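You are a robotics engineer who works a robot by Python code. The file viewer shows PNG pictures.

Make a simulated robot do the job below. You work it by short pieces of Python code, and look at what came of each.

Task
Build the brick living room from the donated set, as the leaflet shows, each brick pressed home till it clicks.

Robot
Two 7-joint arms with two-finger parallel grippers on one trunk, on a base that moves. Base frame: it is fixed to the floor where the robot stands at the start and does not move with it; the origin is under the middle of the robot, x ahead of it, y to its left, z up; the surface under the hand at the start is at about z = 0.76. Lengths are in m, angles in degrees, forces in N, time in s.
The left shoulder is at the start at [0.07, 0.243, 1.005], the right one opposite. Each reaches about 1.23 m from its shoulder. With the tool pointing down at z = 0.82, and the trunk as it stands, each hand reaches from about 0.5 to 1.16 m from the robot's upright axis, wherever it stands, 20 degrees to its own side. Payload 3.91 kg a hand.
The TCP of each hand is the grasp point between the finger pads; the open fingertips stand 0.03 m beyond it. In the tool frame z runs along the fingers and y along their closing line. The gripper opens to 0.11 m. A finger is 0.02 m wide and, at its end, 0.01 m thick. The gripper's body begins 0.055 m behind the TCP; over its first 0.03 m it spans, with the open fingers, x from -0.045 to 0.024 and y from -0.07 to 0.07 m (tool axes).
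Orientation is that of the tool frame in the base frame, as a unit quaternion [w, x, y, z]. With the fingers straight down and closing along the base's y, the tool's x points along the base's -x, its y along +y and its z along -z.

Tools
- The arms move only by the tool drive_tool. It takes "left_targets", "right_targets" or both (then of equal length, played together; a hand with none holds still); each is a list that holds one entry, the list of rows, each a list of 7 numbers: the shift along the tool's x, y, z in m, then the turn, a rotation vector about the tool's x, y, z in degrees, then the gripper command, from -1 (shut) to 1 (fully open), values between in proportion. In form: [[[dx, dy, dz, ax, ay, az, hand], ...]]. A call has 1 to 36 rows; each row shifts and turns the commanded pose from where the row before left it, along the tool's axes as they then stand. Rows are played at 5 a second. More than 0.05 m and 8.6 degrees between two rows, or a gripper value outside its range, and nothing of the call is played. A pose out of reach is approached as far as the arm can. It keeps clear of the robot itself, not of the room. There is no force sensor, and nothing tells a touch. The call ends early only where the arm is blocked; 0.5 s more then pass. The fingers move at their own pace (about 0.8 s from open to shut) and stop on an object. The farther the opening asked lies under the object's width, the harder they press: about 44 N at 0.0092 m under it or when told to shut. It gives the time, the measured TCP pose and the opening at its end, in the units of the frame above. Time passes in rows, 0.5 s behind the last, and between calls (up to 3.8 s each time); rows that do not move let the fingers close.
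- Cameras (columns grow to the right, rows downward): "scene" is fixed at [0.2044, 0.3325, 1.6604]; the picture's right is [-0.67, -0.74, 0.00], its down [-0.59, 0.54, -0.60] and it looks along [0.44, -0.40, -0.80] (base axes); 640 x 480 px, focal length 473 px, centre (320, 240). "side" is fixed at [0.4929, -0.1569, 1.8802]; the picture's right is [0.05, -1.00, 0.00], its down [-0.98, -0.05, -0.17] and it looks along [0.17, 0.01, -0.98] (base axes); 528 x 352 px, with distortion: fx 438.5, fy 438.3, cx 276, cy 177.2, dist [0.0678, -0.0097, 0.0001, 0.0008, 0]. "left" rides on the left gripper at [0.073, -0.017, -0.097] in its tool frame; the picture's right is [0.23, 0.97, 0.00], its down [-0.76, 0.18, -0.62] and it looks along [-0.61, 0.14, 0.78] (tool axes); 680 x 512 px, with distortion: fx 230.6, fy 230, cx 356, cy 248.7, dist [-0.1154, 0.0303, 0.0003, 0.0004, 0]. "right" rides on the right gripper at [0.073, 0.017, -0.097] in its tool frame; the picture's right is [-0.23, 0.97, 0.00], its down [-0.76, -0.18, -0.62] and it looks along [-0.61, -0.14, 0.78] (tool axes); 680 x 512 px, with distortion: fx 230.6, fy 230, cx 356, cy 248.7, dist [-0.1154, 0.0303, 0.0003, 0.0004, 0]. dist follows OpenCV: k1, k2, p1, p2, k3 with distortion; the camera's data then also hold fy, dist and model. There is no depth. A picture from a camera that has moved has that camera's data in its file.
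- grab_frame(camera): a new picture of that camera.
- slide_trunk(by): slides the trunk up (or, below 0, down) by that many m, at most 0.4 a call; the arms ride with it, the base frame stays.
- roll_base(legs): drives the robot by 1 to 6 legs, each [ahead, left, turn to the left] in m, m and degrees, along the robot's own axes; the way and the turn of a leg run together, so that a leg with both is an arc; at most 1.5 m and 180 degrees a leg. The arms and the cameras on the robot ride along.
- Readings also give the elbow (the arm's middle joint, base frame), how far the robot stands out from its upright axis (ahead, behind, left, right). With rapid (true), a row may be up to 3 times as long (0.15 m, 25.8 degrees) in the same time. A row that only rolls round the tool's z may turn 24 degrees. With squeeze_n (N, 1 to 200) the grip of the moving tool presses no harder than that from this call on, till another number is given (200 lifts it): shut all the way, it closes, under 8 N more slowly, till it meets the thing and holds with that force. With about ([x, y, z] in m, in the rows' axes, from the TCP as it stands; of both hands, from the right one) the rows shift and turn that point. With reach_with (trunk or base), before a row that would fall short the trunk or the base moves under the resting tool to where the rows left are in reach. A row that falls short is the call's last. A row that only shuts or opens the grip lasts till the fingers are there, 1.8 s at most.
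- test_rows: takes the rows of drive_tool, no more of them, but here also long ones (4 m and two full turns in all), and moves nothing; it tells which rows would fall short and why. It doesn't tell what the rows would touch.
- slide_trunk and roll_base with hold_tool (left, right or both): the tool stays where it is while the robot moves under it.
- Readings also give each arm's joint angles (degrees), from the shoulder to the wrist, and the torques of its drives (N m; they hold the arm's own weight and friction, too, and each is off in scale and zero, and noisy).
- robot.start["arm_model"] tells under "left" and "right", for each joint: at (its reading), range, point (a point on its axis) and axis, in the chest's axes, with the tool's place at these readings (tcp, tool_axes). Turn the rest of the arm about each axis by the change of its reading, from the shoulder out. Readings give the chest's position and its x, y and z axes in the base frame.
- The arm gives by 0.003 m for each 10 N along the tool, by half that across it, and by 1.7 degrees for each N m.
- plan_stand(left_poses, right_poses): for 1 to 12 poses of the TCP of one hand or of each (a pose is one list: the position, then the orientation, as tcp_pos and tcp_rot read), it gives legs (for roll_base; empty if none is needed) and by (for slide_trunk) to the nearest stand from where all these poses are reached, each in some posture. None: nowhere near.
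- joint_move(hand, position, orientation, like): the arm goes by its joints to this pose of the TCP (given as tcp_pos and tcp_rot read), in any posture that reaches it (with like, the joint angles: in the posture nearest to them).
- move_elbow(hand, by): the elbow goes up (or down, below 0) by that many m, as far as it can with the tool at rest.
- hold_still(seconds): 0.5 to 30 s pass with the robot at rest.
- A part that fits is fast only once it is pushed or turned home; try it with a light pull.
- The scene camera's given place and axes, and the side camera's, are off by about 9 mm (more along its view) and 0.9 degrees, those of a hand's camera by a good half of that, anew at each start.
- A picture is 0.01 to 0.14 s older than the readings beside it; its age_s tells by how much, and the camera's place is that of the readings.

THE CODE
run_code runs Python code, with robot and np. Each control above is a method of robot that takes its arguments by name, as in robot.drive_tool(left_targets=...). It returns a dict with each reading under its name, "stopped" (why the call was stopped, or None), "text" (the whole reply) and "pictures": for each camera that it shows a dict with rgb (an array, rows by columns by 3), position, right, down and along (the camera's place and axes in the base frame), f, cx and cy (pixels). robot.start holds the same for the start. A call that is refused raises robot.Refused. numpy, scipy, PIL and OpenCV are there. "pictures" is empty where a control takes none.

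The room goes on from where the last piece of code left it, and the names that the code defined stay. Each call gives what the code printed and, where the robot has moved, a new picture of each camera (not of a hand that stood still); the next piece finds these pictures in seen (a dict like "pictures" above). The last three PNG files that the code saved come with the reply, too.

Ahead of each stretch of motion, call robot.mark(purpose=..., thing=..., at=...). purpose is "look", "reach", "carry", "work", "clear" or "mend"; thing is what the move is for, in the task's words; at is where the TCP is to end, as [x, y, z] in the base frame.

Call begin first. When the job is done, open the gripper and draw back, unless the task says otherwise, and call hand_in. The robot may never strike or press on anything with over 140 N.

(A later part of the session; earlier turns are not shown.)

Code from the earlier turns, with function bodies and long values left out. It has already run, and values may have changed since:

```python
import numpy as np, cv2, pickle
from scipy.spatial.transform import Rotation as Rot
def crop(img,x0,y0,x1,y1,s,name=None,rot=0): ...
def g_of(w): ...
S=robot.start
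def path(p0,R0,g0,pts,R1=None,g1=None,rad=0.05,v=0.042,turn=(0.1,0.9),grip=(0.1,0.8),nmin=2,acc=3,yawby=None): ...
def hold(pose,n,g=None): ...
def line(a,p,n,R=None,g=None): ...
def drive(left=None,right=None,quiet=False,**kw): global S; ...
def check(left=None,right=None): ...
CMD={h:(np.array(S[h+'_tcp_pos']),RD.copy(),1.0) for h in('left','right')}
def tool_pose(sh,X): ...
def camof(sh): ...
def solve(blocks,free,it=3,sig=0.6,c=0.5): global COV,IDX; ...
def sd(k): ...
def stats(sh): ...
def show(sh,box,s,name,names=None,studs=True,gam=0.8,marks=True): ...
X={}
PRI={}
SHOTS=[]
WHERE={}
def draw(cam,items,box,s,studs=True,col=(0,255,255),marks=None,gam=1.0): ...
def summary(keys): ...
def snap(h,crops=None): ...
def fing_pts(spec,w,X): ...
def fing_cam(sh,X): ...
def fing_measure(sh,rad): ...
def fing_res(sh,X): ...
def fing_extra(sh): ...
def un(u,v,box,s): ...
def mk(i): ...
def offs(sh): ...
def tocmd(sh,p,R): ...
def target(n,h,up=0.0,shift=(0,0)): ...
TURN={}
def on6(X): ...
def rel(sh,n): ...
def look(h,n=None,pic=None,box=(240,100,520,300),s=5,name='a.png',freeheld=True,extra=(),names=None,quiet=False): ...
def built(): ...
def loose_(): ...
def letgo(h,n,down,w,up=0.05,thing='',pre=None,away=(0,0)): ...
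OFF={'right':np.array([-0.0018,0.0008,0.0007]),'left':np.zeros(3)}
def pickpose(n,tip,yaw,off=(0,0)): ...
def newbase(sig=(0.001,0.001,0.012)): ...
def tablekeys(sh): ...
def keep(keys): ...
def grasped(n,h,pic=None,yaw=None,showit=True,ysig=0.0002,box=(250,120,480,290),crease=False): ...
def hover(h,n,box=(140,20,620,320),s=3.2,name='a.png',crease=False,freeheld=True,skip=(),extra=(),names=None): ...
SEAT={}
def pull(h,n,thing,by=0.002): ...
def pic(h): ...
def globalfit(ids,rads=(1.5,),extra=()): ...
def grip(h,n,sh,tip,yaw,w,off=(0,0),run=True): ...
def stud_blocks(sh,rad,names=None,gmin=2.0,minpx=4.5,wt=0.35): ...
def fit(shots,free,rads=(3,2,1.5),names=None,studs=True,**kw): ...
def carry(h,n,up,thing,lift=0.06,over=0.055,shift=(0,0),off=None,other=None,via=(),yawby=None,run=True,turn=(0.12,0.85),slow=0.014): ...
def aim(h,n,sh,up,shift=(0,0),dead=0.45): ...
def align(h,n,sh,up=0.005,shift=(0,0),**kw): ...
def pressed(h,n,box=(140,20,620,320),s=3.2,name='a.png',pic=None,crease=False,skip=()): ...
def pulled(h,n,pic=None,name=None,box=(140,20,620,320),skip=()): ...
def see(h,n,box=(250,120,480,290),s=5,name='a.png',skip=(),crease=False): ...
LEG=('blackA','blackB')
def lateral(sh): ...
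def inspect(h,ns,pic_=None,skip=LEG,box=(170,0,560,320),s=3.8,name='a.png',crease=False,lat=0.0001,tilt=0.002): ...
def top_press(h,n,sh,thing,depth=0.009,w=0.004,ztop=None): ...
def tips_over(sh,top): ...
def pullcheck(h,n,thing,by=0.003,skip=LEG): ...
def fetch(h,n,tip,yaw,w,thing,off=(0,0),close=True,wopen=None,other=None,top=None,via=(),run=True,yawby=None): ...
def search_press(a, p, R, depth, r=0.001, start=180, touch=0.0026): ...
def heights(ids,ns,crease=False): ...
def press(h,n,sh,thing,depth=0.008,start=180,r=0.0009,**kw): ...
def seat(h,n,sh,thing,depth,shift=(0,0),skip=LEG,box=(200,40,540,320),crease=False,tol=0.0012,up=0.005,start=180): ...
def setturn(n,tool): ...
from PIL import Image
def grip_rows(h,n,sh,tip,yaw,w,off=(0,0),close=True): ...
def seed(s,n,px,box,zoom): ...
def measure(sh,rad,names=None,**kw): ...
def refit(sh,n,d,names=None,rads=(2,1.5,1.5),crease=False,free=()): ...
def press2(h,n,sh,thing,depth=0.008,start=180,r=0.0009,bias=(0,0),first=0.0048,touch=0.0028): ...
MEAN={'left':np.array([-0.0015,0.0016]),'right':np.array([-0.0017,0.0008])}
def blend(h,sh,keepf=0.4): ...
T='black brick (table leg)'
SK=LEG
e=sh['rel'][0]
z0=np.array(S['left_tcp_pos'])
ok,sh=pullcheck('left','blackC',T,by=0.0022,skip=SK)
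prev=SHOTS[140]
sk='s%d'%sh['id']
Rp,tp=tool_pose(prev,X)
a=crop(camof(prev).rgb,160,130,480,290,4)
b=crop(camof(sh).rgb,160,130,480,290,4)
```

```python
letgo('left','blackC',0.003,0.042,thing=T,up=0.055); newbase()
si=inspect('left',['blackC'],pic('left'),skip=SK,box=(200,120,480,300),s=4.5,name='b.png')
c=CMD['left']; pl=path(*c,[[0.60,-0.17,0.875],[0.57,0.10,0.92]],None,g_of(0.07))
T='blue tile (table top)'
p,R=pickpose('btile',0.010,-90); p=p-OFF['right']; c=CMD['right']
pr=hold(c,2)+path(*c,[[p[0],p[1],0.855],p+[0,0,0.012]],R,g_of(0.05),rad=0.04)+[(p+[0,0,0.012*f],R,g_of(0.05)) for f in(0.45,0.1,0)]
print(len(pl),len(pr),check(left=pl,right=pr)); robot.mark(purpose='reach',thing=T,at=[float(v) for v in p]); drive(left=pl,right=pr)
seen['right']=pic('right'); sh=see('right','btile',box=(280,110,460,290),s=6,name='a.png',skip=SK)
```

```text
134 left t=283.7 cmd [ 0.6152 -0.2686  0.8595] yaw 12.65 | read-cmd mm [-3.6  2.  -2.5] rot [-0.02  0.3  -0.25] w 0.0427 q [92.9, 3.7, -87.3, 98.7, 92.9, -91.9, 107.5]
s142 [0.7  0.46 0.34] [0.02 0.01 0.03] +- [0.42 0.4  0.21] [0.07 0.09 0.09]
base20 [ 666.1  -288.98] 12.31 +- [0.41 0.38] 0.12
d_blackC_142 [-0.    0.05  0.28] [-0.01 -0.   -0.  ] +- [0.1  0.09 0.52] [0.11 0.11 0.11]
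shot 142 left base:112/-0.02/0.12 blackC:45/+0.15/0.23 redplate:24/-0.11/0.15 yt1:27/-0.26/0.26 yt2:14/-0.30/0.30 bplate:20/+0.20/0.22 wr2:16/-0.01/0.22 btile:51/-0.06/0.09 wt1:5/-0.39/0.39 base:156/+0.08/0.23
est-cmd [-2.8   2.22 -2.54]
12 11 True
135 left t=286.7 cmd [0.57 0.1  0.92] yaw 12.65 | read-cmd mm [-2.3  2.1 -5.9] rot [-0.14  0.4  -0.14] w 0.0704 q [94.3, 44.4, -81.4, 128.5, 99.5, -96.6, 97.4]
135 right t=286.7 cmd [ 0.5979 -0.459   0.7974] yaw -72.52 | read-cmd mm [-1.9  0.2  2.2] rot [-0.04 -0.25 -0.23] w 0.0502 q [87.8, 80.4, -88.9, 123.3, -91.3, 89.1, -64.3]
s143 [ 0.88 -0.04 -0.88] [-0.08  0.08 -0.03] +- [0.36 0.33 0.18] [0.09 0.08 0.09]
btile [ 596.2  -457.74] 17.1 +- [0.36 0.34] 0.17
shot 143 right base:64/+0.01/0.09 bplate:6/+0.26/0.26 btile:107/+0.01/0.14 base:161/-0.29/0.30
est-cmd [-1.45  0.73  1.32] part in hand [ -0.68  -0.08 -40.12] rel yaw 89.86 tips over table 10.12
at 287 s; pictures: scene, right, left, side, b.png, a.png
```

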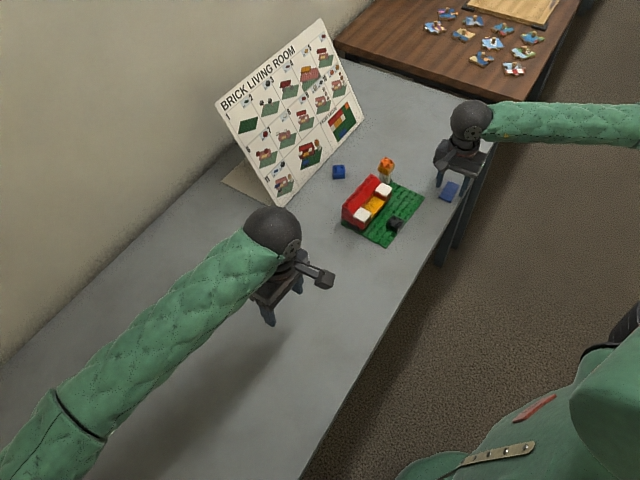

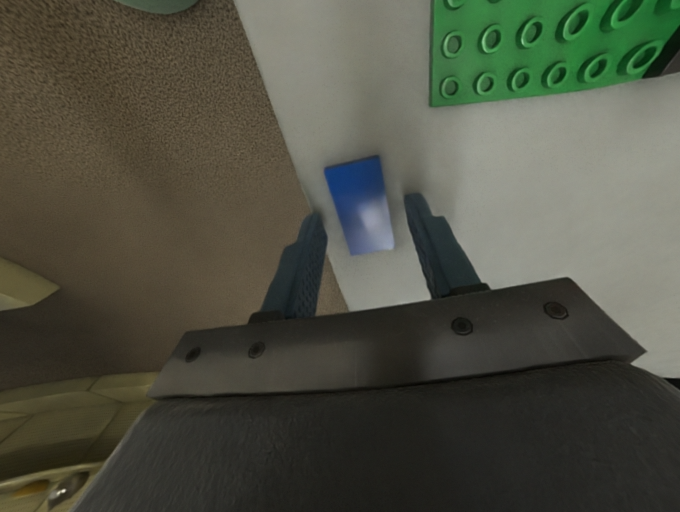

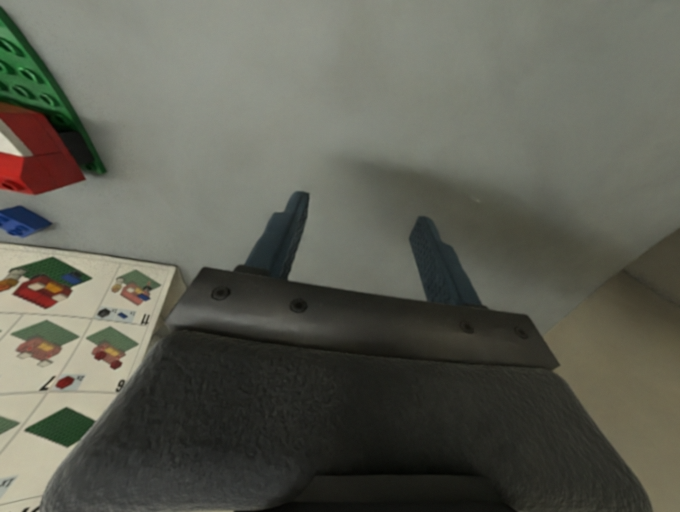

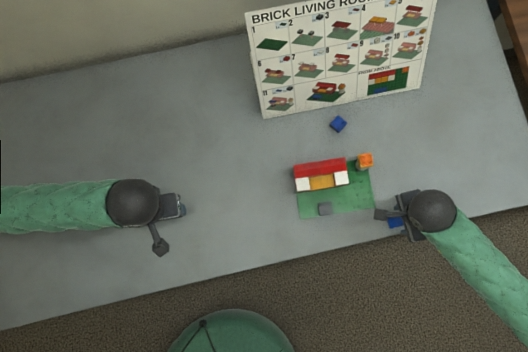

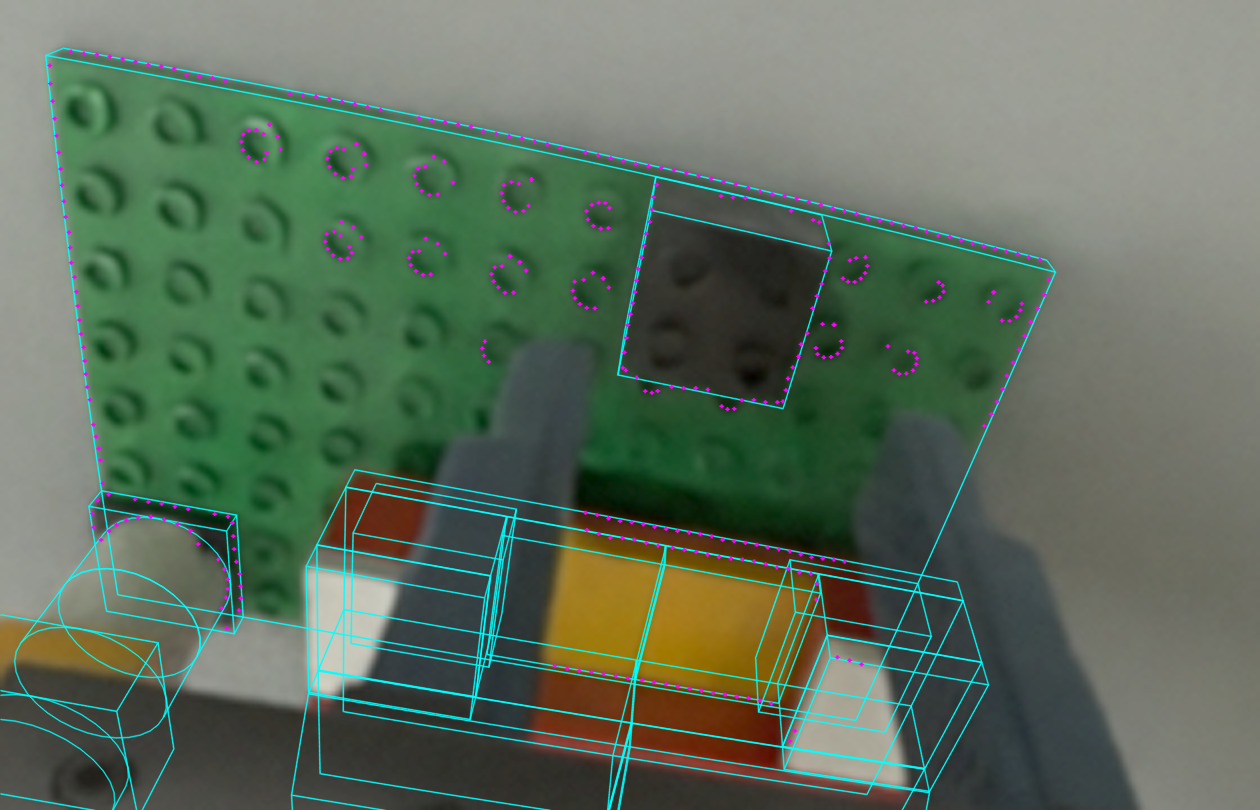

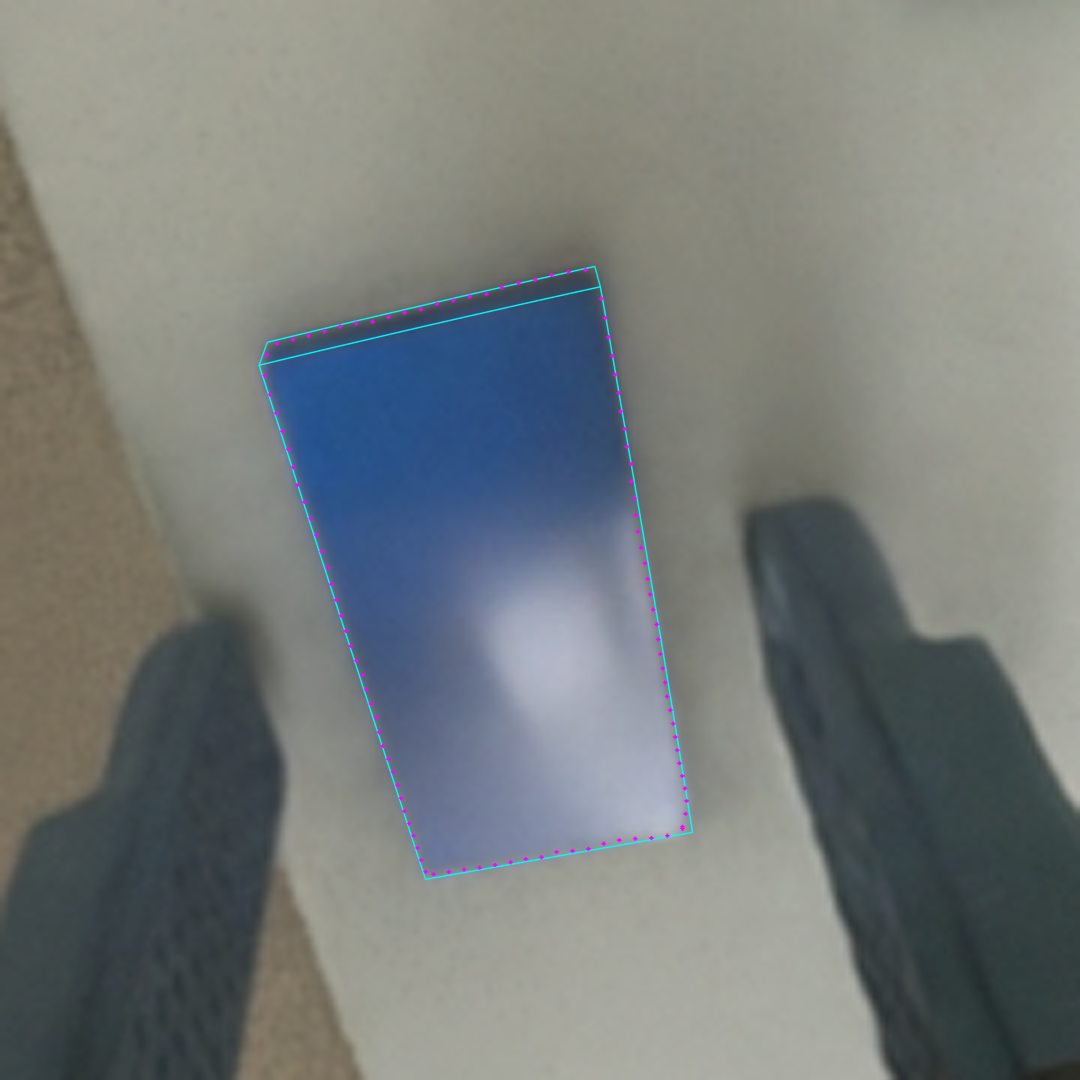

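```python
pr=grip_rows('right','btile',sh,0.0024,-90,0.0345)
print(check(right=pr)); drive(right=pr)
sh=grasped('btile','right',pic=pic('right'),box=(280,110,460,290))
```

```text
True
136 right t=288.2 cmd [ 0.5976 -0.4585  0.7897] yaw -72.66 | read-cmd mm [-0.5  1.1  1.1] rot [-0.11  0.15 -0.09] w 0.0307 q [87.1, 80.2, -89.1, 123.1, -91.6, 88.4, -64.3]
before closing: part in hand [  0.09  -0.91 -32.1 ] rel yaw -0.14
s144 [ 0.47  0.18 -0.39] [ 0.04 -0.06 -0.02] +- [0.42 0.37 0.2 ] [0.1  0.09 0.09]
h_btile_144 [ 3.500e-01  1.000e-02 -3.173e+01] [ 0.09 -0.25 -0.33] +- [0.12 0.09 0.21] [0.22 0.2  0.15]
shot 144 right base:66/+0.04/0.10 bplate:3/-0.04/0.15 btile:66/-0.08/0.13 base:159/-0.30/0.31
est-cmd [-0.48  1.03  0.77] tips over table 1.85
at 288 s; pictures: scene, right, side, g.png
```

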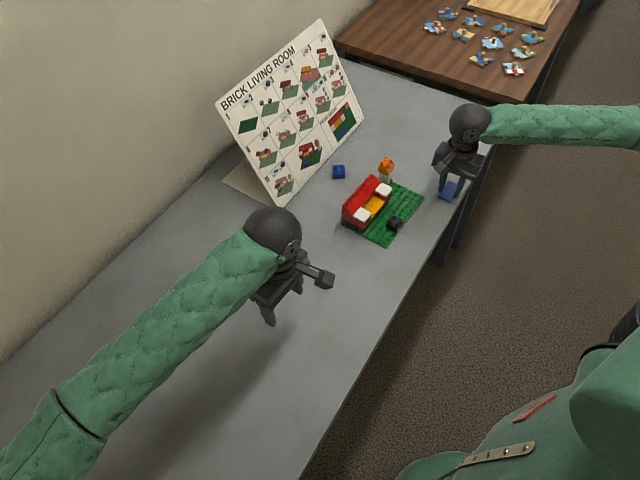

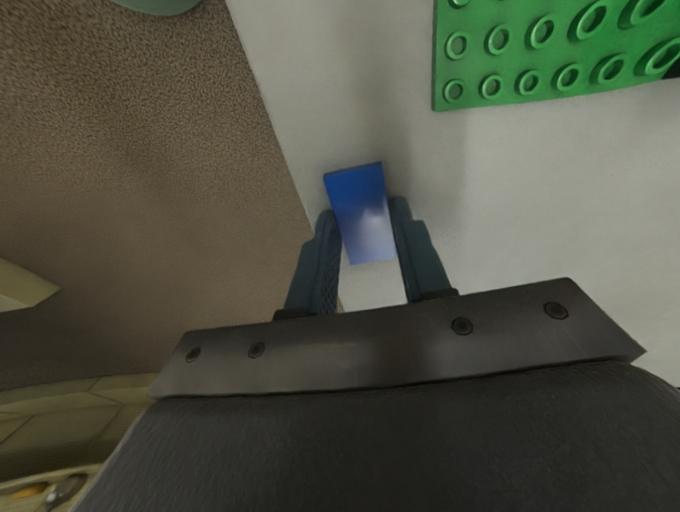

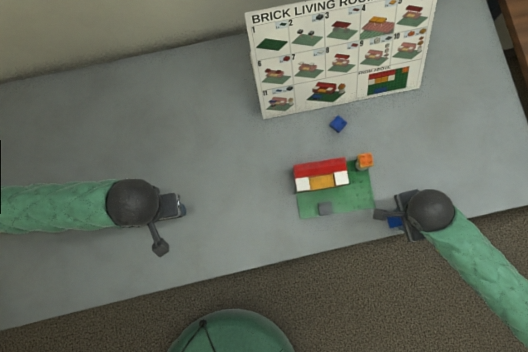

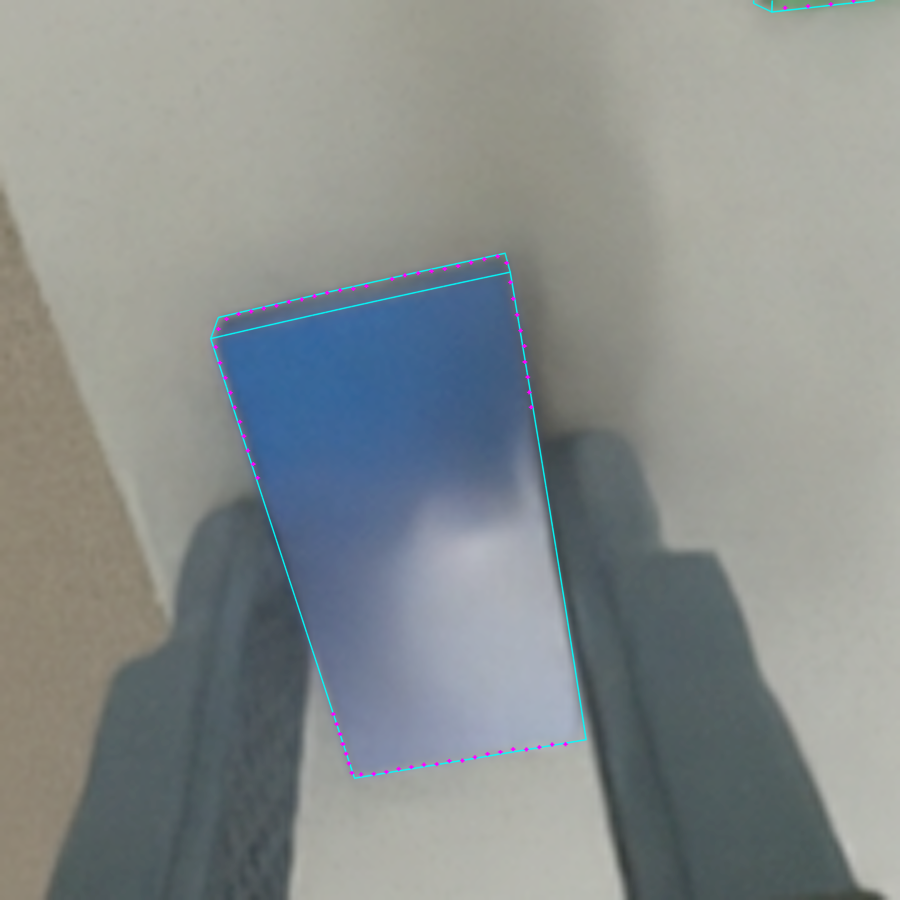

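```python
setturn('btile',-90); print(TURN['btile'])
ps=carry('right','btile',0.009,T,lift=0.045,over=0.022,off=np.array([-0.0015,0.001,0.0011]))
seen['right']=pic('right'); sh=hover('right','btile',skip=SK,name=None)
show(sh,(260,60,600,330),4,'a.png',names=['base','blackC','btile','redplate','wt1','wt2','yt1','yt2'],studs=False,gam=0.7)
```

```text
0.0
rows 12 to [ 0.6136 -0.2687  0.8238] yaw -77.4
137 right t=291.2 cmd [ 0.6136 -0.2687  0.8238] yaw -77.38 | read-cmd mm [-2.5  0.5  1. ] rot [ 0.1  -0.1   0.29] w 0.0307 q [90.0, 62.0, -87.8, 126.7, -89.0, 91.4, -38.2]
s145 [ 0.74  0.07 -0.05] [-0.01 -0.14  0.03] +- [0.31 0.33 0.09] [0.06 0.05 0.08]
base20 [ 665.39 -289.06] 12.18 +- [0.3  0.29] 0.09
h_btile_144 [ 2.500e-01  2.000e-02 -3.158e+01] [ 0.03 -0.45 -0.44] +- [0.13 0.08 0.24] [0.27 0.28 0.14]
shot 145 right base:81/+0.11/0.27 redplate:43/-0.08/0.11 yt1:15/+0.14/0.14 yt2:25/+0.03/0.15 r24b:16/-1.01/1.01 r22b:20/-1.01/1.01 sl1:21/-0.02/0.14 sl2:6/-0.17/0.17 btile:67/-0.05/0.11 blue:27/-0.04/0.13 wt1:90/+0.29/0.29 wt2:17/-0.06/0.07 base:94/-0.03/0.29 sl1:51/+0.42/0.52
est-cmd [-2.05  1.58  0.85] [ 0.07 -0.25  0.3 ]
btile from its seat (back,left,up) mm [0.12 0.66 8.9 ] turn [-0.18 -0.2   0.3 ]
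at 291 s; pictures: scene, right, side, a.png
```

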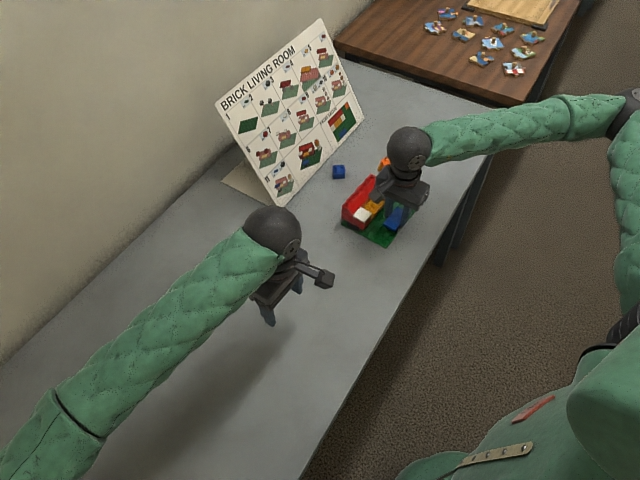

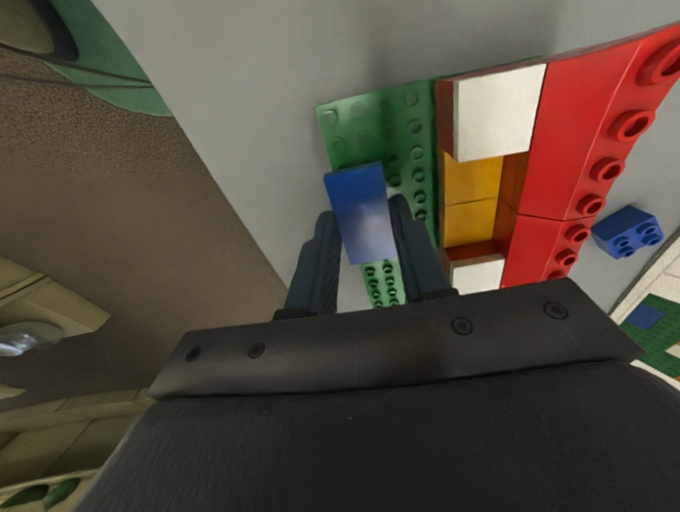

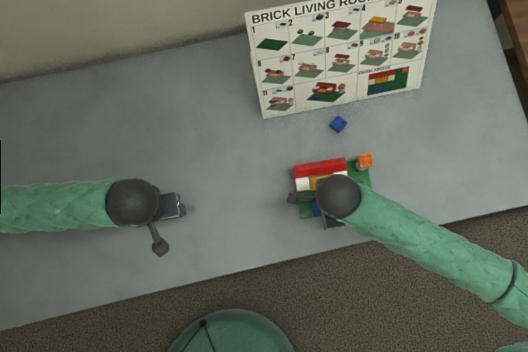

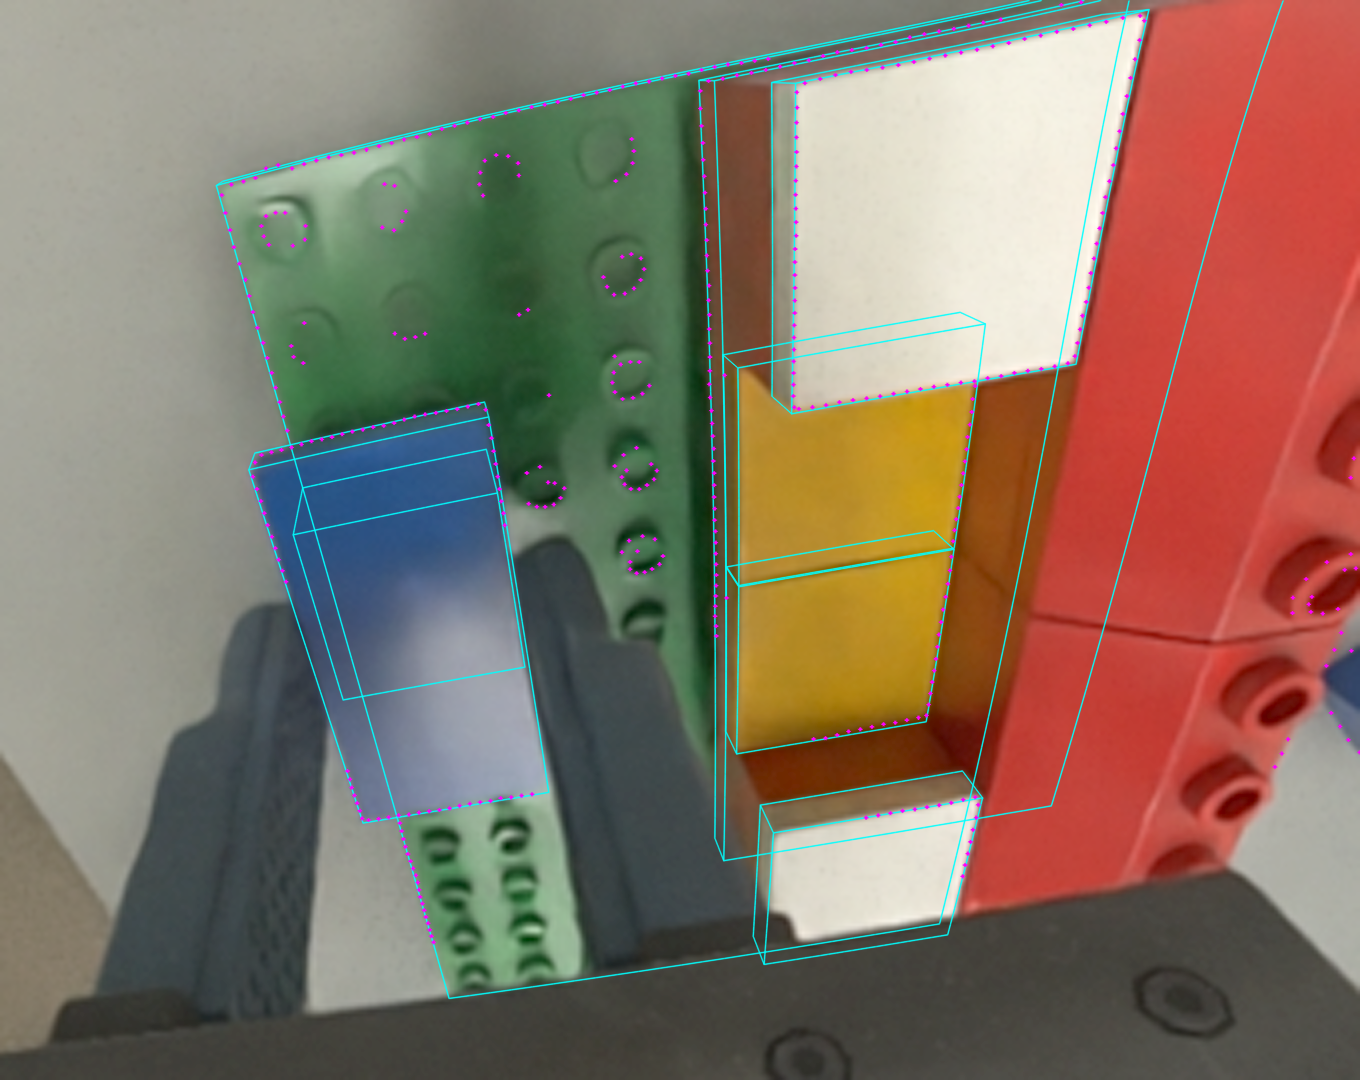

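```python
SK=LEG+('r24b','r22b'); MEAN['right']=np.array([-0.0017,0.001])
sh=align('right','btile',sh,up=0.0055,shift=blend('right',sh),skip=SK,name=None)
e=sh['rel'][0]
if np.linalg.norm(e[:2])<0.002:
    b=blend('right',sh); st=np.degrees(np.arctan2(-b[1],-b[0]))
    press2('right','btile',sh,T,depth=0.0095,start=st,r=0.0009,first=0.0049,bias=b,touch=0.0028)
    sh=pressed('right','btile',pic=pic('right'),skip=SK,name=None)
show(sh,(280,100,480,300),5.5,'a.png',names=['base','blackC','btile','redplate'],studs=False,gam=0.7)
```

```text
bias [-0.13  0.38]
138 right t=291.9 cmd [ 0.6134 -0.2691  0.8204] yaw -77.38 | read-cmd mm [-0.3  1.1  0.2] rot [ 0.1  -0.1   0.29] w 0.0307 q [89.8, 62.0, -87.9, 126.7, -89.2, 91.2, -38.2]
s146 [-0.55  0.17  0.3 ] [ 0.01 -0.15  0.03] +- [0.31 0.33 0.09] [0.06 0.05 0.08]
base20 [ 665.35 -288.99] 12.14 +- [0.3  0.29] 0.09
h_btile_144 [ 2.200e-01  2.000e-02 -3.157e+01] [ 0.06 -0.54 -0.47] +- [0.13 0.08 0.24] [0.27 0.28 0.14]
shot 146 right base:82/+0.01/0.21 redplate:43/-0.06/0.21 yt1:14/+0.08/0.09 yt2:25/+0.10/0.16 sl1:18/-0.08/0.14 sl2:6/-0.25/0.25 btile:67/-0.05/0.13 blue:27/-0.00/0.08 wt1:94/+0.25/0.25 wt2:14/+0.01/0.08 base:107/-0.10/0.32 sl1:49/+0.33/0.71
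est-cmd [-1.41  1.83  1.17] [ 0.05 -0.22  0.27]
btile from its seat (back,left,up) mm [0.52 0.4  5.82] turn [-0.3  -0.2   0.28]
bias [0.27 0.45]
139 right t=294.6 cmd [ 0.6132 -0.2691  0.8051] yaw -77.38 | read-cmd mm [-1.7  1.3 10.6] rot [ 0.1  -0.1   0.29] w 0.0307 q [89.5, 62.1, -88.7, 126.5, -89.9, 90.4, -38.5]
[20.68, 1.69, 7.78, -0.42, -0.18, 0.47, -0.62]
h_btile_144 [ 2.200e-01  1.000e-02 -3.158e+01] [ 0.03 -0.35 -0.5 ] +- [0.13 0.08 0.24] [0.27 0.29 0.15]
shot 147 right base:83/+0.08/0.26 redplate:44/-0.17/0.19 yt1:20/+0.15/0.18 yt2:26/+0.03/0.08 sl1:12/-0.23/0.23 sl2:6/-0.54/0.54 btile:67/-0.10/0.17 wt1:96/+0.27/0.28 wt2:12/-0.12/0.12 base:104/+0.01/0.28 sl1:37/+0.60/0.87
est-cmd [-1.6   1.14 10.2 ] [ 0.14 -0.34  0.21]
btile from its seat (back,left,up) mm [ 0.01 -0.14 -0.47] turn [-0.04 -0.31  0.19]
at 295 s; pictures: scene, right, side, a.png
```

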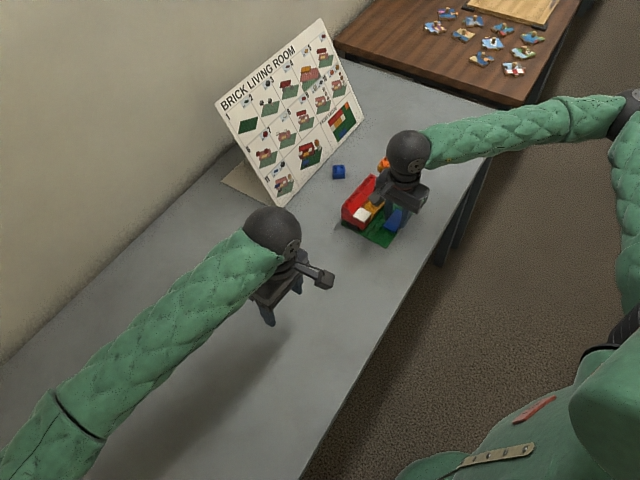

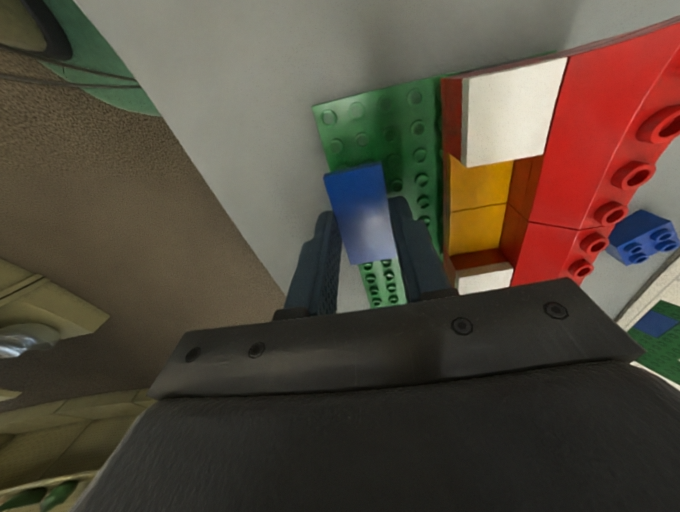

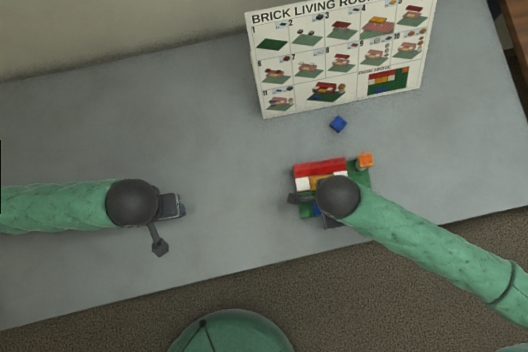

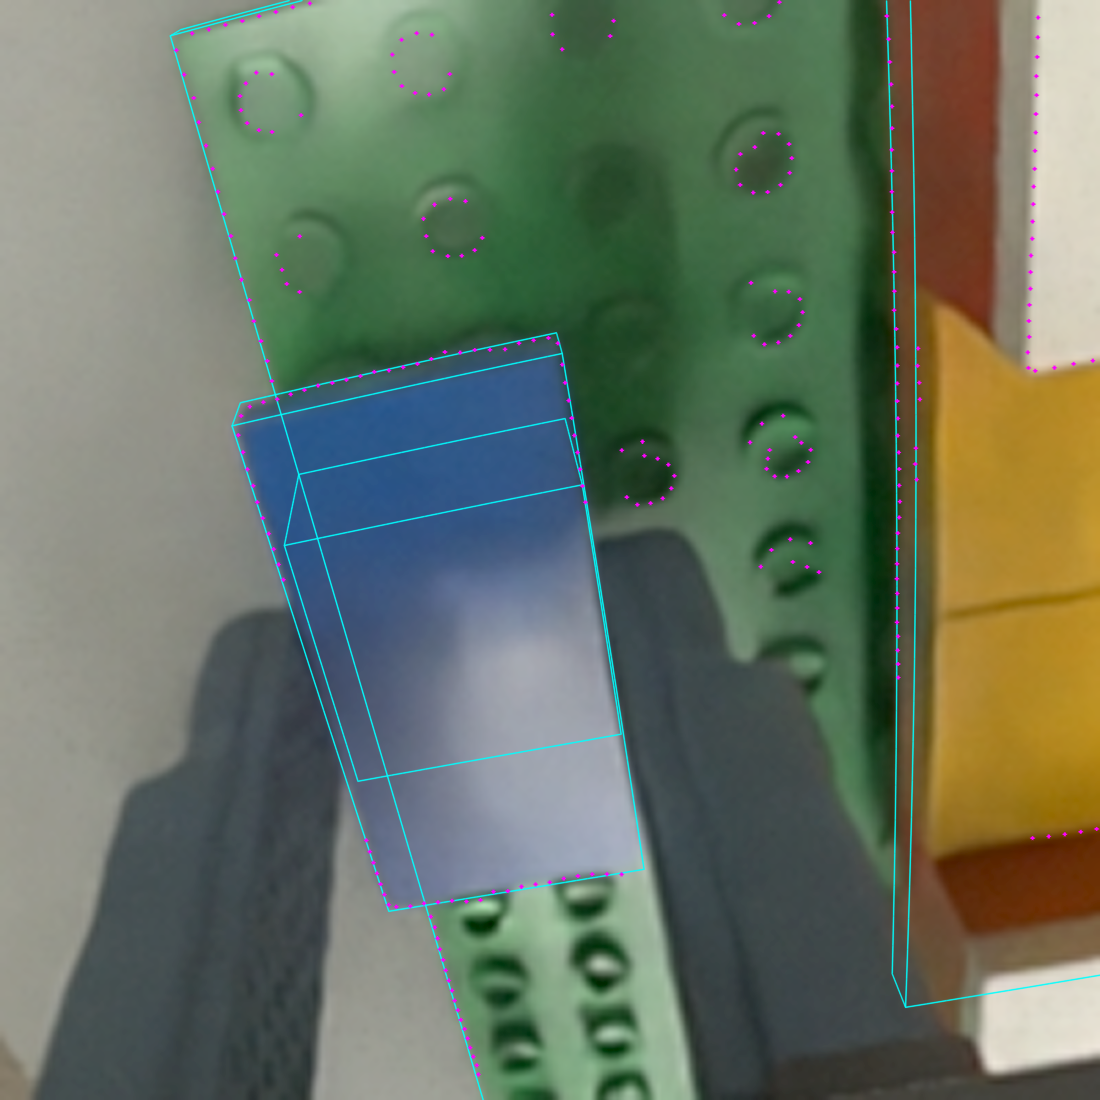

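```python
z0=np.array(S['right_tcp_pos'])
ok,sh=pullcheck('right','btile',T,by=0.0016,skip=SK); print(np.array(S['right_tcp_pos'])-z0)
```

```text
140 right t=295.4 cmd [ 0.6132 -0.2691  0.8162] yaw -77.38 | read-cmd mm [-1.8  0.1  1. ] rot [-0.01  0.13  0.29] w 0.0307 q [89.6, 62.0, -88.5, 126.6, -89.5, 90.8, -38.3]
shot 148 right base:82/+0.03/0.18 redplate:44/-0.10/0.17 yt1:21/+0.19/0.22 yt2:25/+0.02/0.11 sl1:13/-0.31/0.31 sl2:6/-0.59/0.59 btile:66/-0.05/0.12 wt1:96/+0.20/0.20 wt2:12/-0.07/0.09 base:97/-0.06/0.35 sl1:21/+0.50/0.67
btile from its seat (back,left,up) mm [-0.03 -0.05 -0.3 ] turn [-0.06 -1.01  0.21]
hand rose over the table by 2.63 +- 0.50 mm, over the model by 0.21 mm
HOLDS
[-1.0e-04 -1.2e-03  1.5e-03]
at 295 s; pictures: scene, side
```

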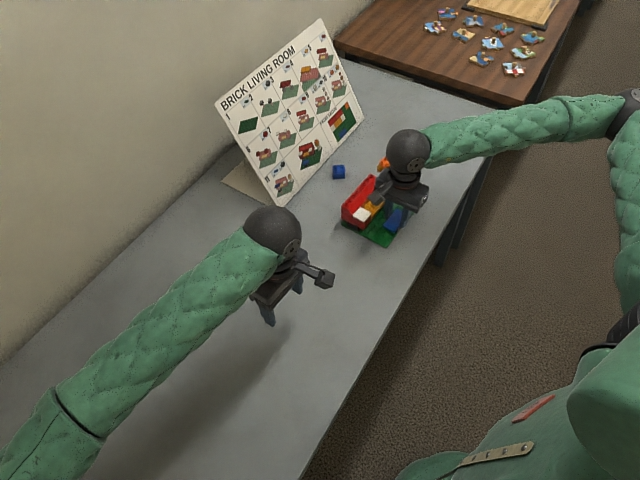

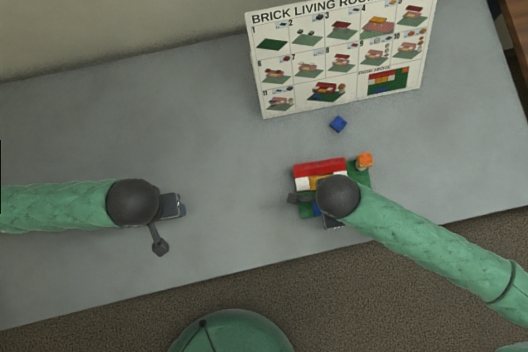

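```python
shR=sh
for crease in(False,True):
    heights([145,146,147,142,139,138],['yt1','yt2'],crease=crease)
cm=camof(SHOTS[147]); im=crop(cm.rgb,425,140,545,290,8); Image.fromarray((255*(im/255.)**0.7).astype(np.uint8)).save('a.png')
cm=camof(SHOTS[139]); im=crop(cm.rgb,320,255,400,305,14); Image.fromarray((255*(im/255.)**0.6).astype(np.uint8)).save('b.png')
cm=camof(SHOTS[142]); im=crop(cm.rgb,310,220,400,290,12); Image.fromarray((255*(im/255.)**0.6).astype(np.uint8)).save('c.png')
```

```text
d_yt1 dz -0.11 +- 0.11 mm tilt [ 0.03 -0.25] +- [0.41 0.37]
d_yt2 dz -0.14 +- 0.10 mm tilt [ 0.04 -0.3 ] +- [0.38 0.41]
d_yt1 dz -0.12 +- 0.11 mm tilt [-0.1  -0.21] +- [0.39 0.24]
d_yt2 dz -0.10 +- 0.09 mm tilt [-0.02 -0.2 ] +- [0.38 0.33]
at 295 s; pictures: a.png, b.png, c.png
```

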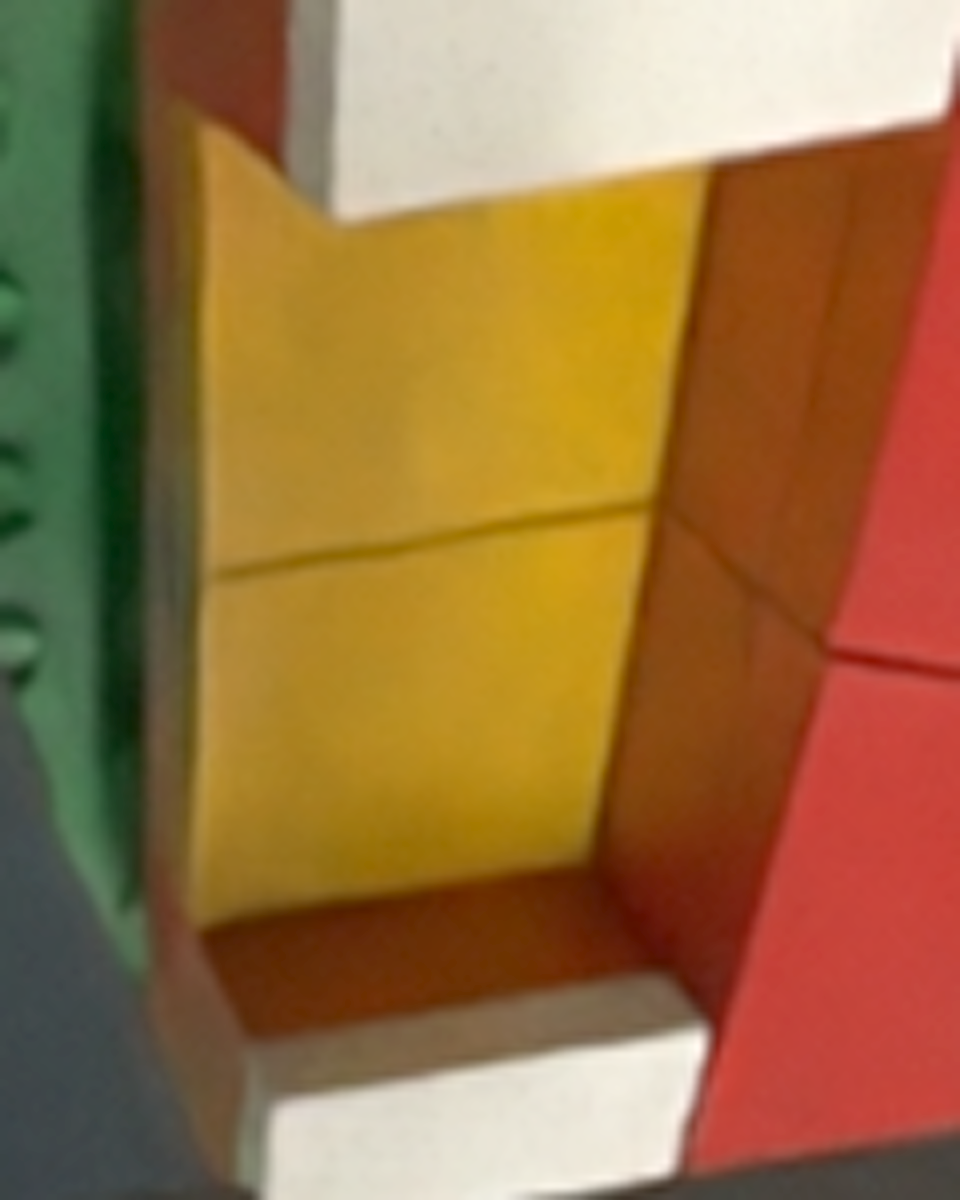

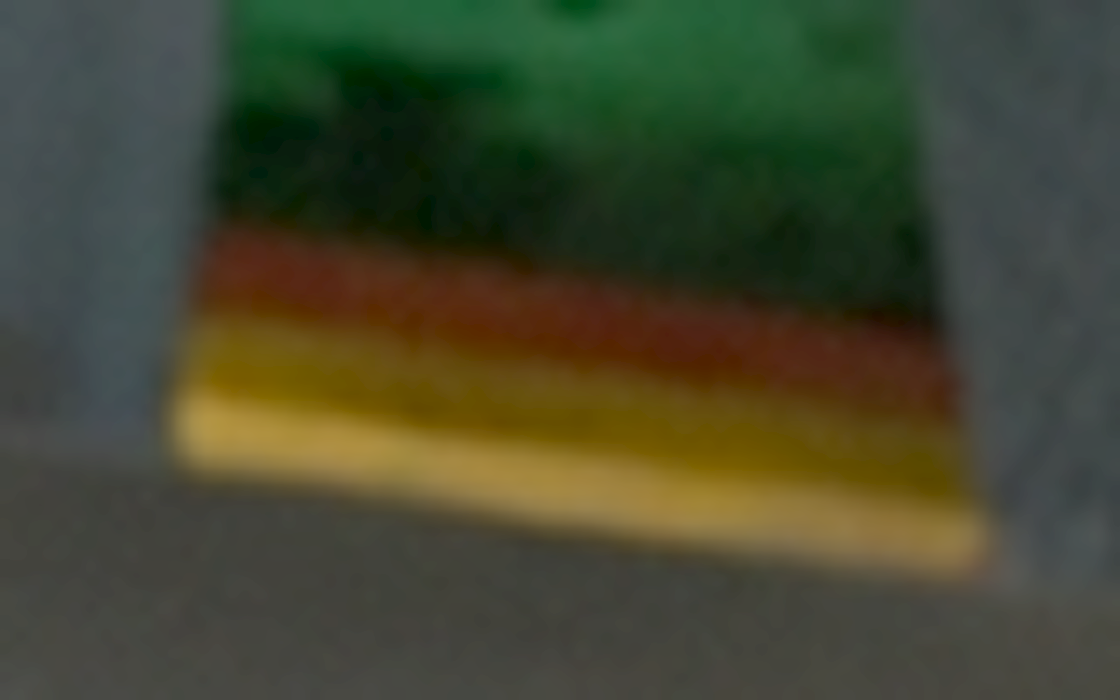

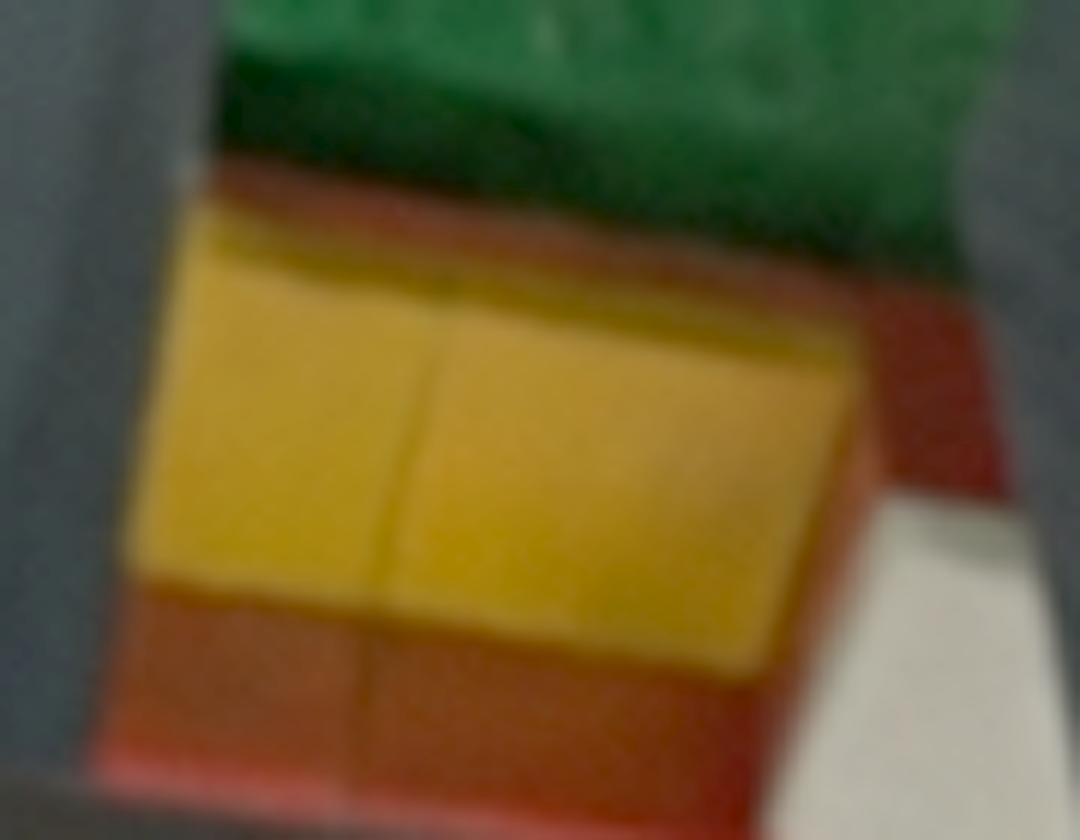

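```python
c=CMD['right']; p0=SEAT['btile']
robot.mark(purpose='work',thing=T+': set down and press home',at=[float(v) for v in target('btile','right')[0]])
drive(right=line(c,p0-[0,0,0.008],3))
sh=pressed('right','btile',pic=pic('right'),skip=SK,name=None)
c=CMD['right']
letgo('right','btile',0,0.042,thing=T,up=0.075,pre=line(c,p0-[0,0,0.0008],2)); newbase()
si=inspect('right',['btile'],pic('right'),skip=SK,box=(280,60,600,330),s=4,name='a.png')
```

```text
141 right t=296.2 cmd [ 0.6132 -0.2691  0.8066] yaw -77.38 | read-cmd mm [-3.1  1.9  8.7] rot [ 0.12 -0.26  0.29] w 0.0307 q [89.3, 62.0, -88.5, 126.6, -90.1, 90.5, -38.3]
h_btile_144 [ 1.900e-01  1.000e-02 -3.159e+01] [ 0.01 -0.34 -0.43] +- [0.13 0.08 0.24] [0.27 0.28 0.14]
shot 149 right base:83/+0.16/0.25 redplate:44/-0.18/0.19 yt1:21/+0.11/0.17 yt2:27/+0.08/0.09 sl1:12/-0.23/0.23 sl2:6/-0.51/0.51 btile:67/-0.04/0.15 wt1:96/+0.25/0.27 wt2:12/-0.05/0.13 base:108/-0.05/0.28 sl1:38/+0.56/0.75
est-cmd [-1.71  1.16  8.75] [ 0.11 -0.43  0.19]
btile from its seat (back,left,up) mm [-0.05 -0.1  -0.43] turn [-0.08 -0.37  0.24]
142 right t=298.4 cmd [ 0.6132 -0.2691  0.8888] yaw -77.38 | read-cmd mm [-0.2  2.4  1.8] rot [-0.42  0.17  0.2 ] w 0.0418 q [94.6, 61.4, -85.2, 125.8, -83.2, 95.9, -38.1]
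s150 [ 0.33 -0.1  -0.96] [ 0.02 -0.13  0.01] +- [0.46 0.46 0.14] [0.07 0.07 0.1 ]
base21 [ 665.88 -288.42] 12.28 +- [0.4  0.41] 0.11
d_btile_150 [0.03 0.02 0.21] [ 0.    0.   -0.02] +- [0.07 0.1  0.4 ] [0.11 0.11 0.1 ]
shot 150 right base:72/-0.16/0.24 yt1:24/+0.23/0.44 yt2:33/+0.50/0.50 sl1:36/+0.08/0.09 sl2:26/-0.10/0.13 ybrick:8/+0.05/0.10 btile:79/-0.05/0.16 blue:26/-0.06/0.11 wt1:61/+0.06/0.10 wt2:16/-0.10/0.10 base:93/-0.25/0.36 sl1:63/-0.06/0.23
est-cmd [-0.37  2.02  1.36]
at 298 s; pictures: scene, right, side, a.png
```

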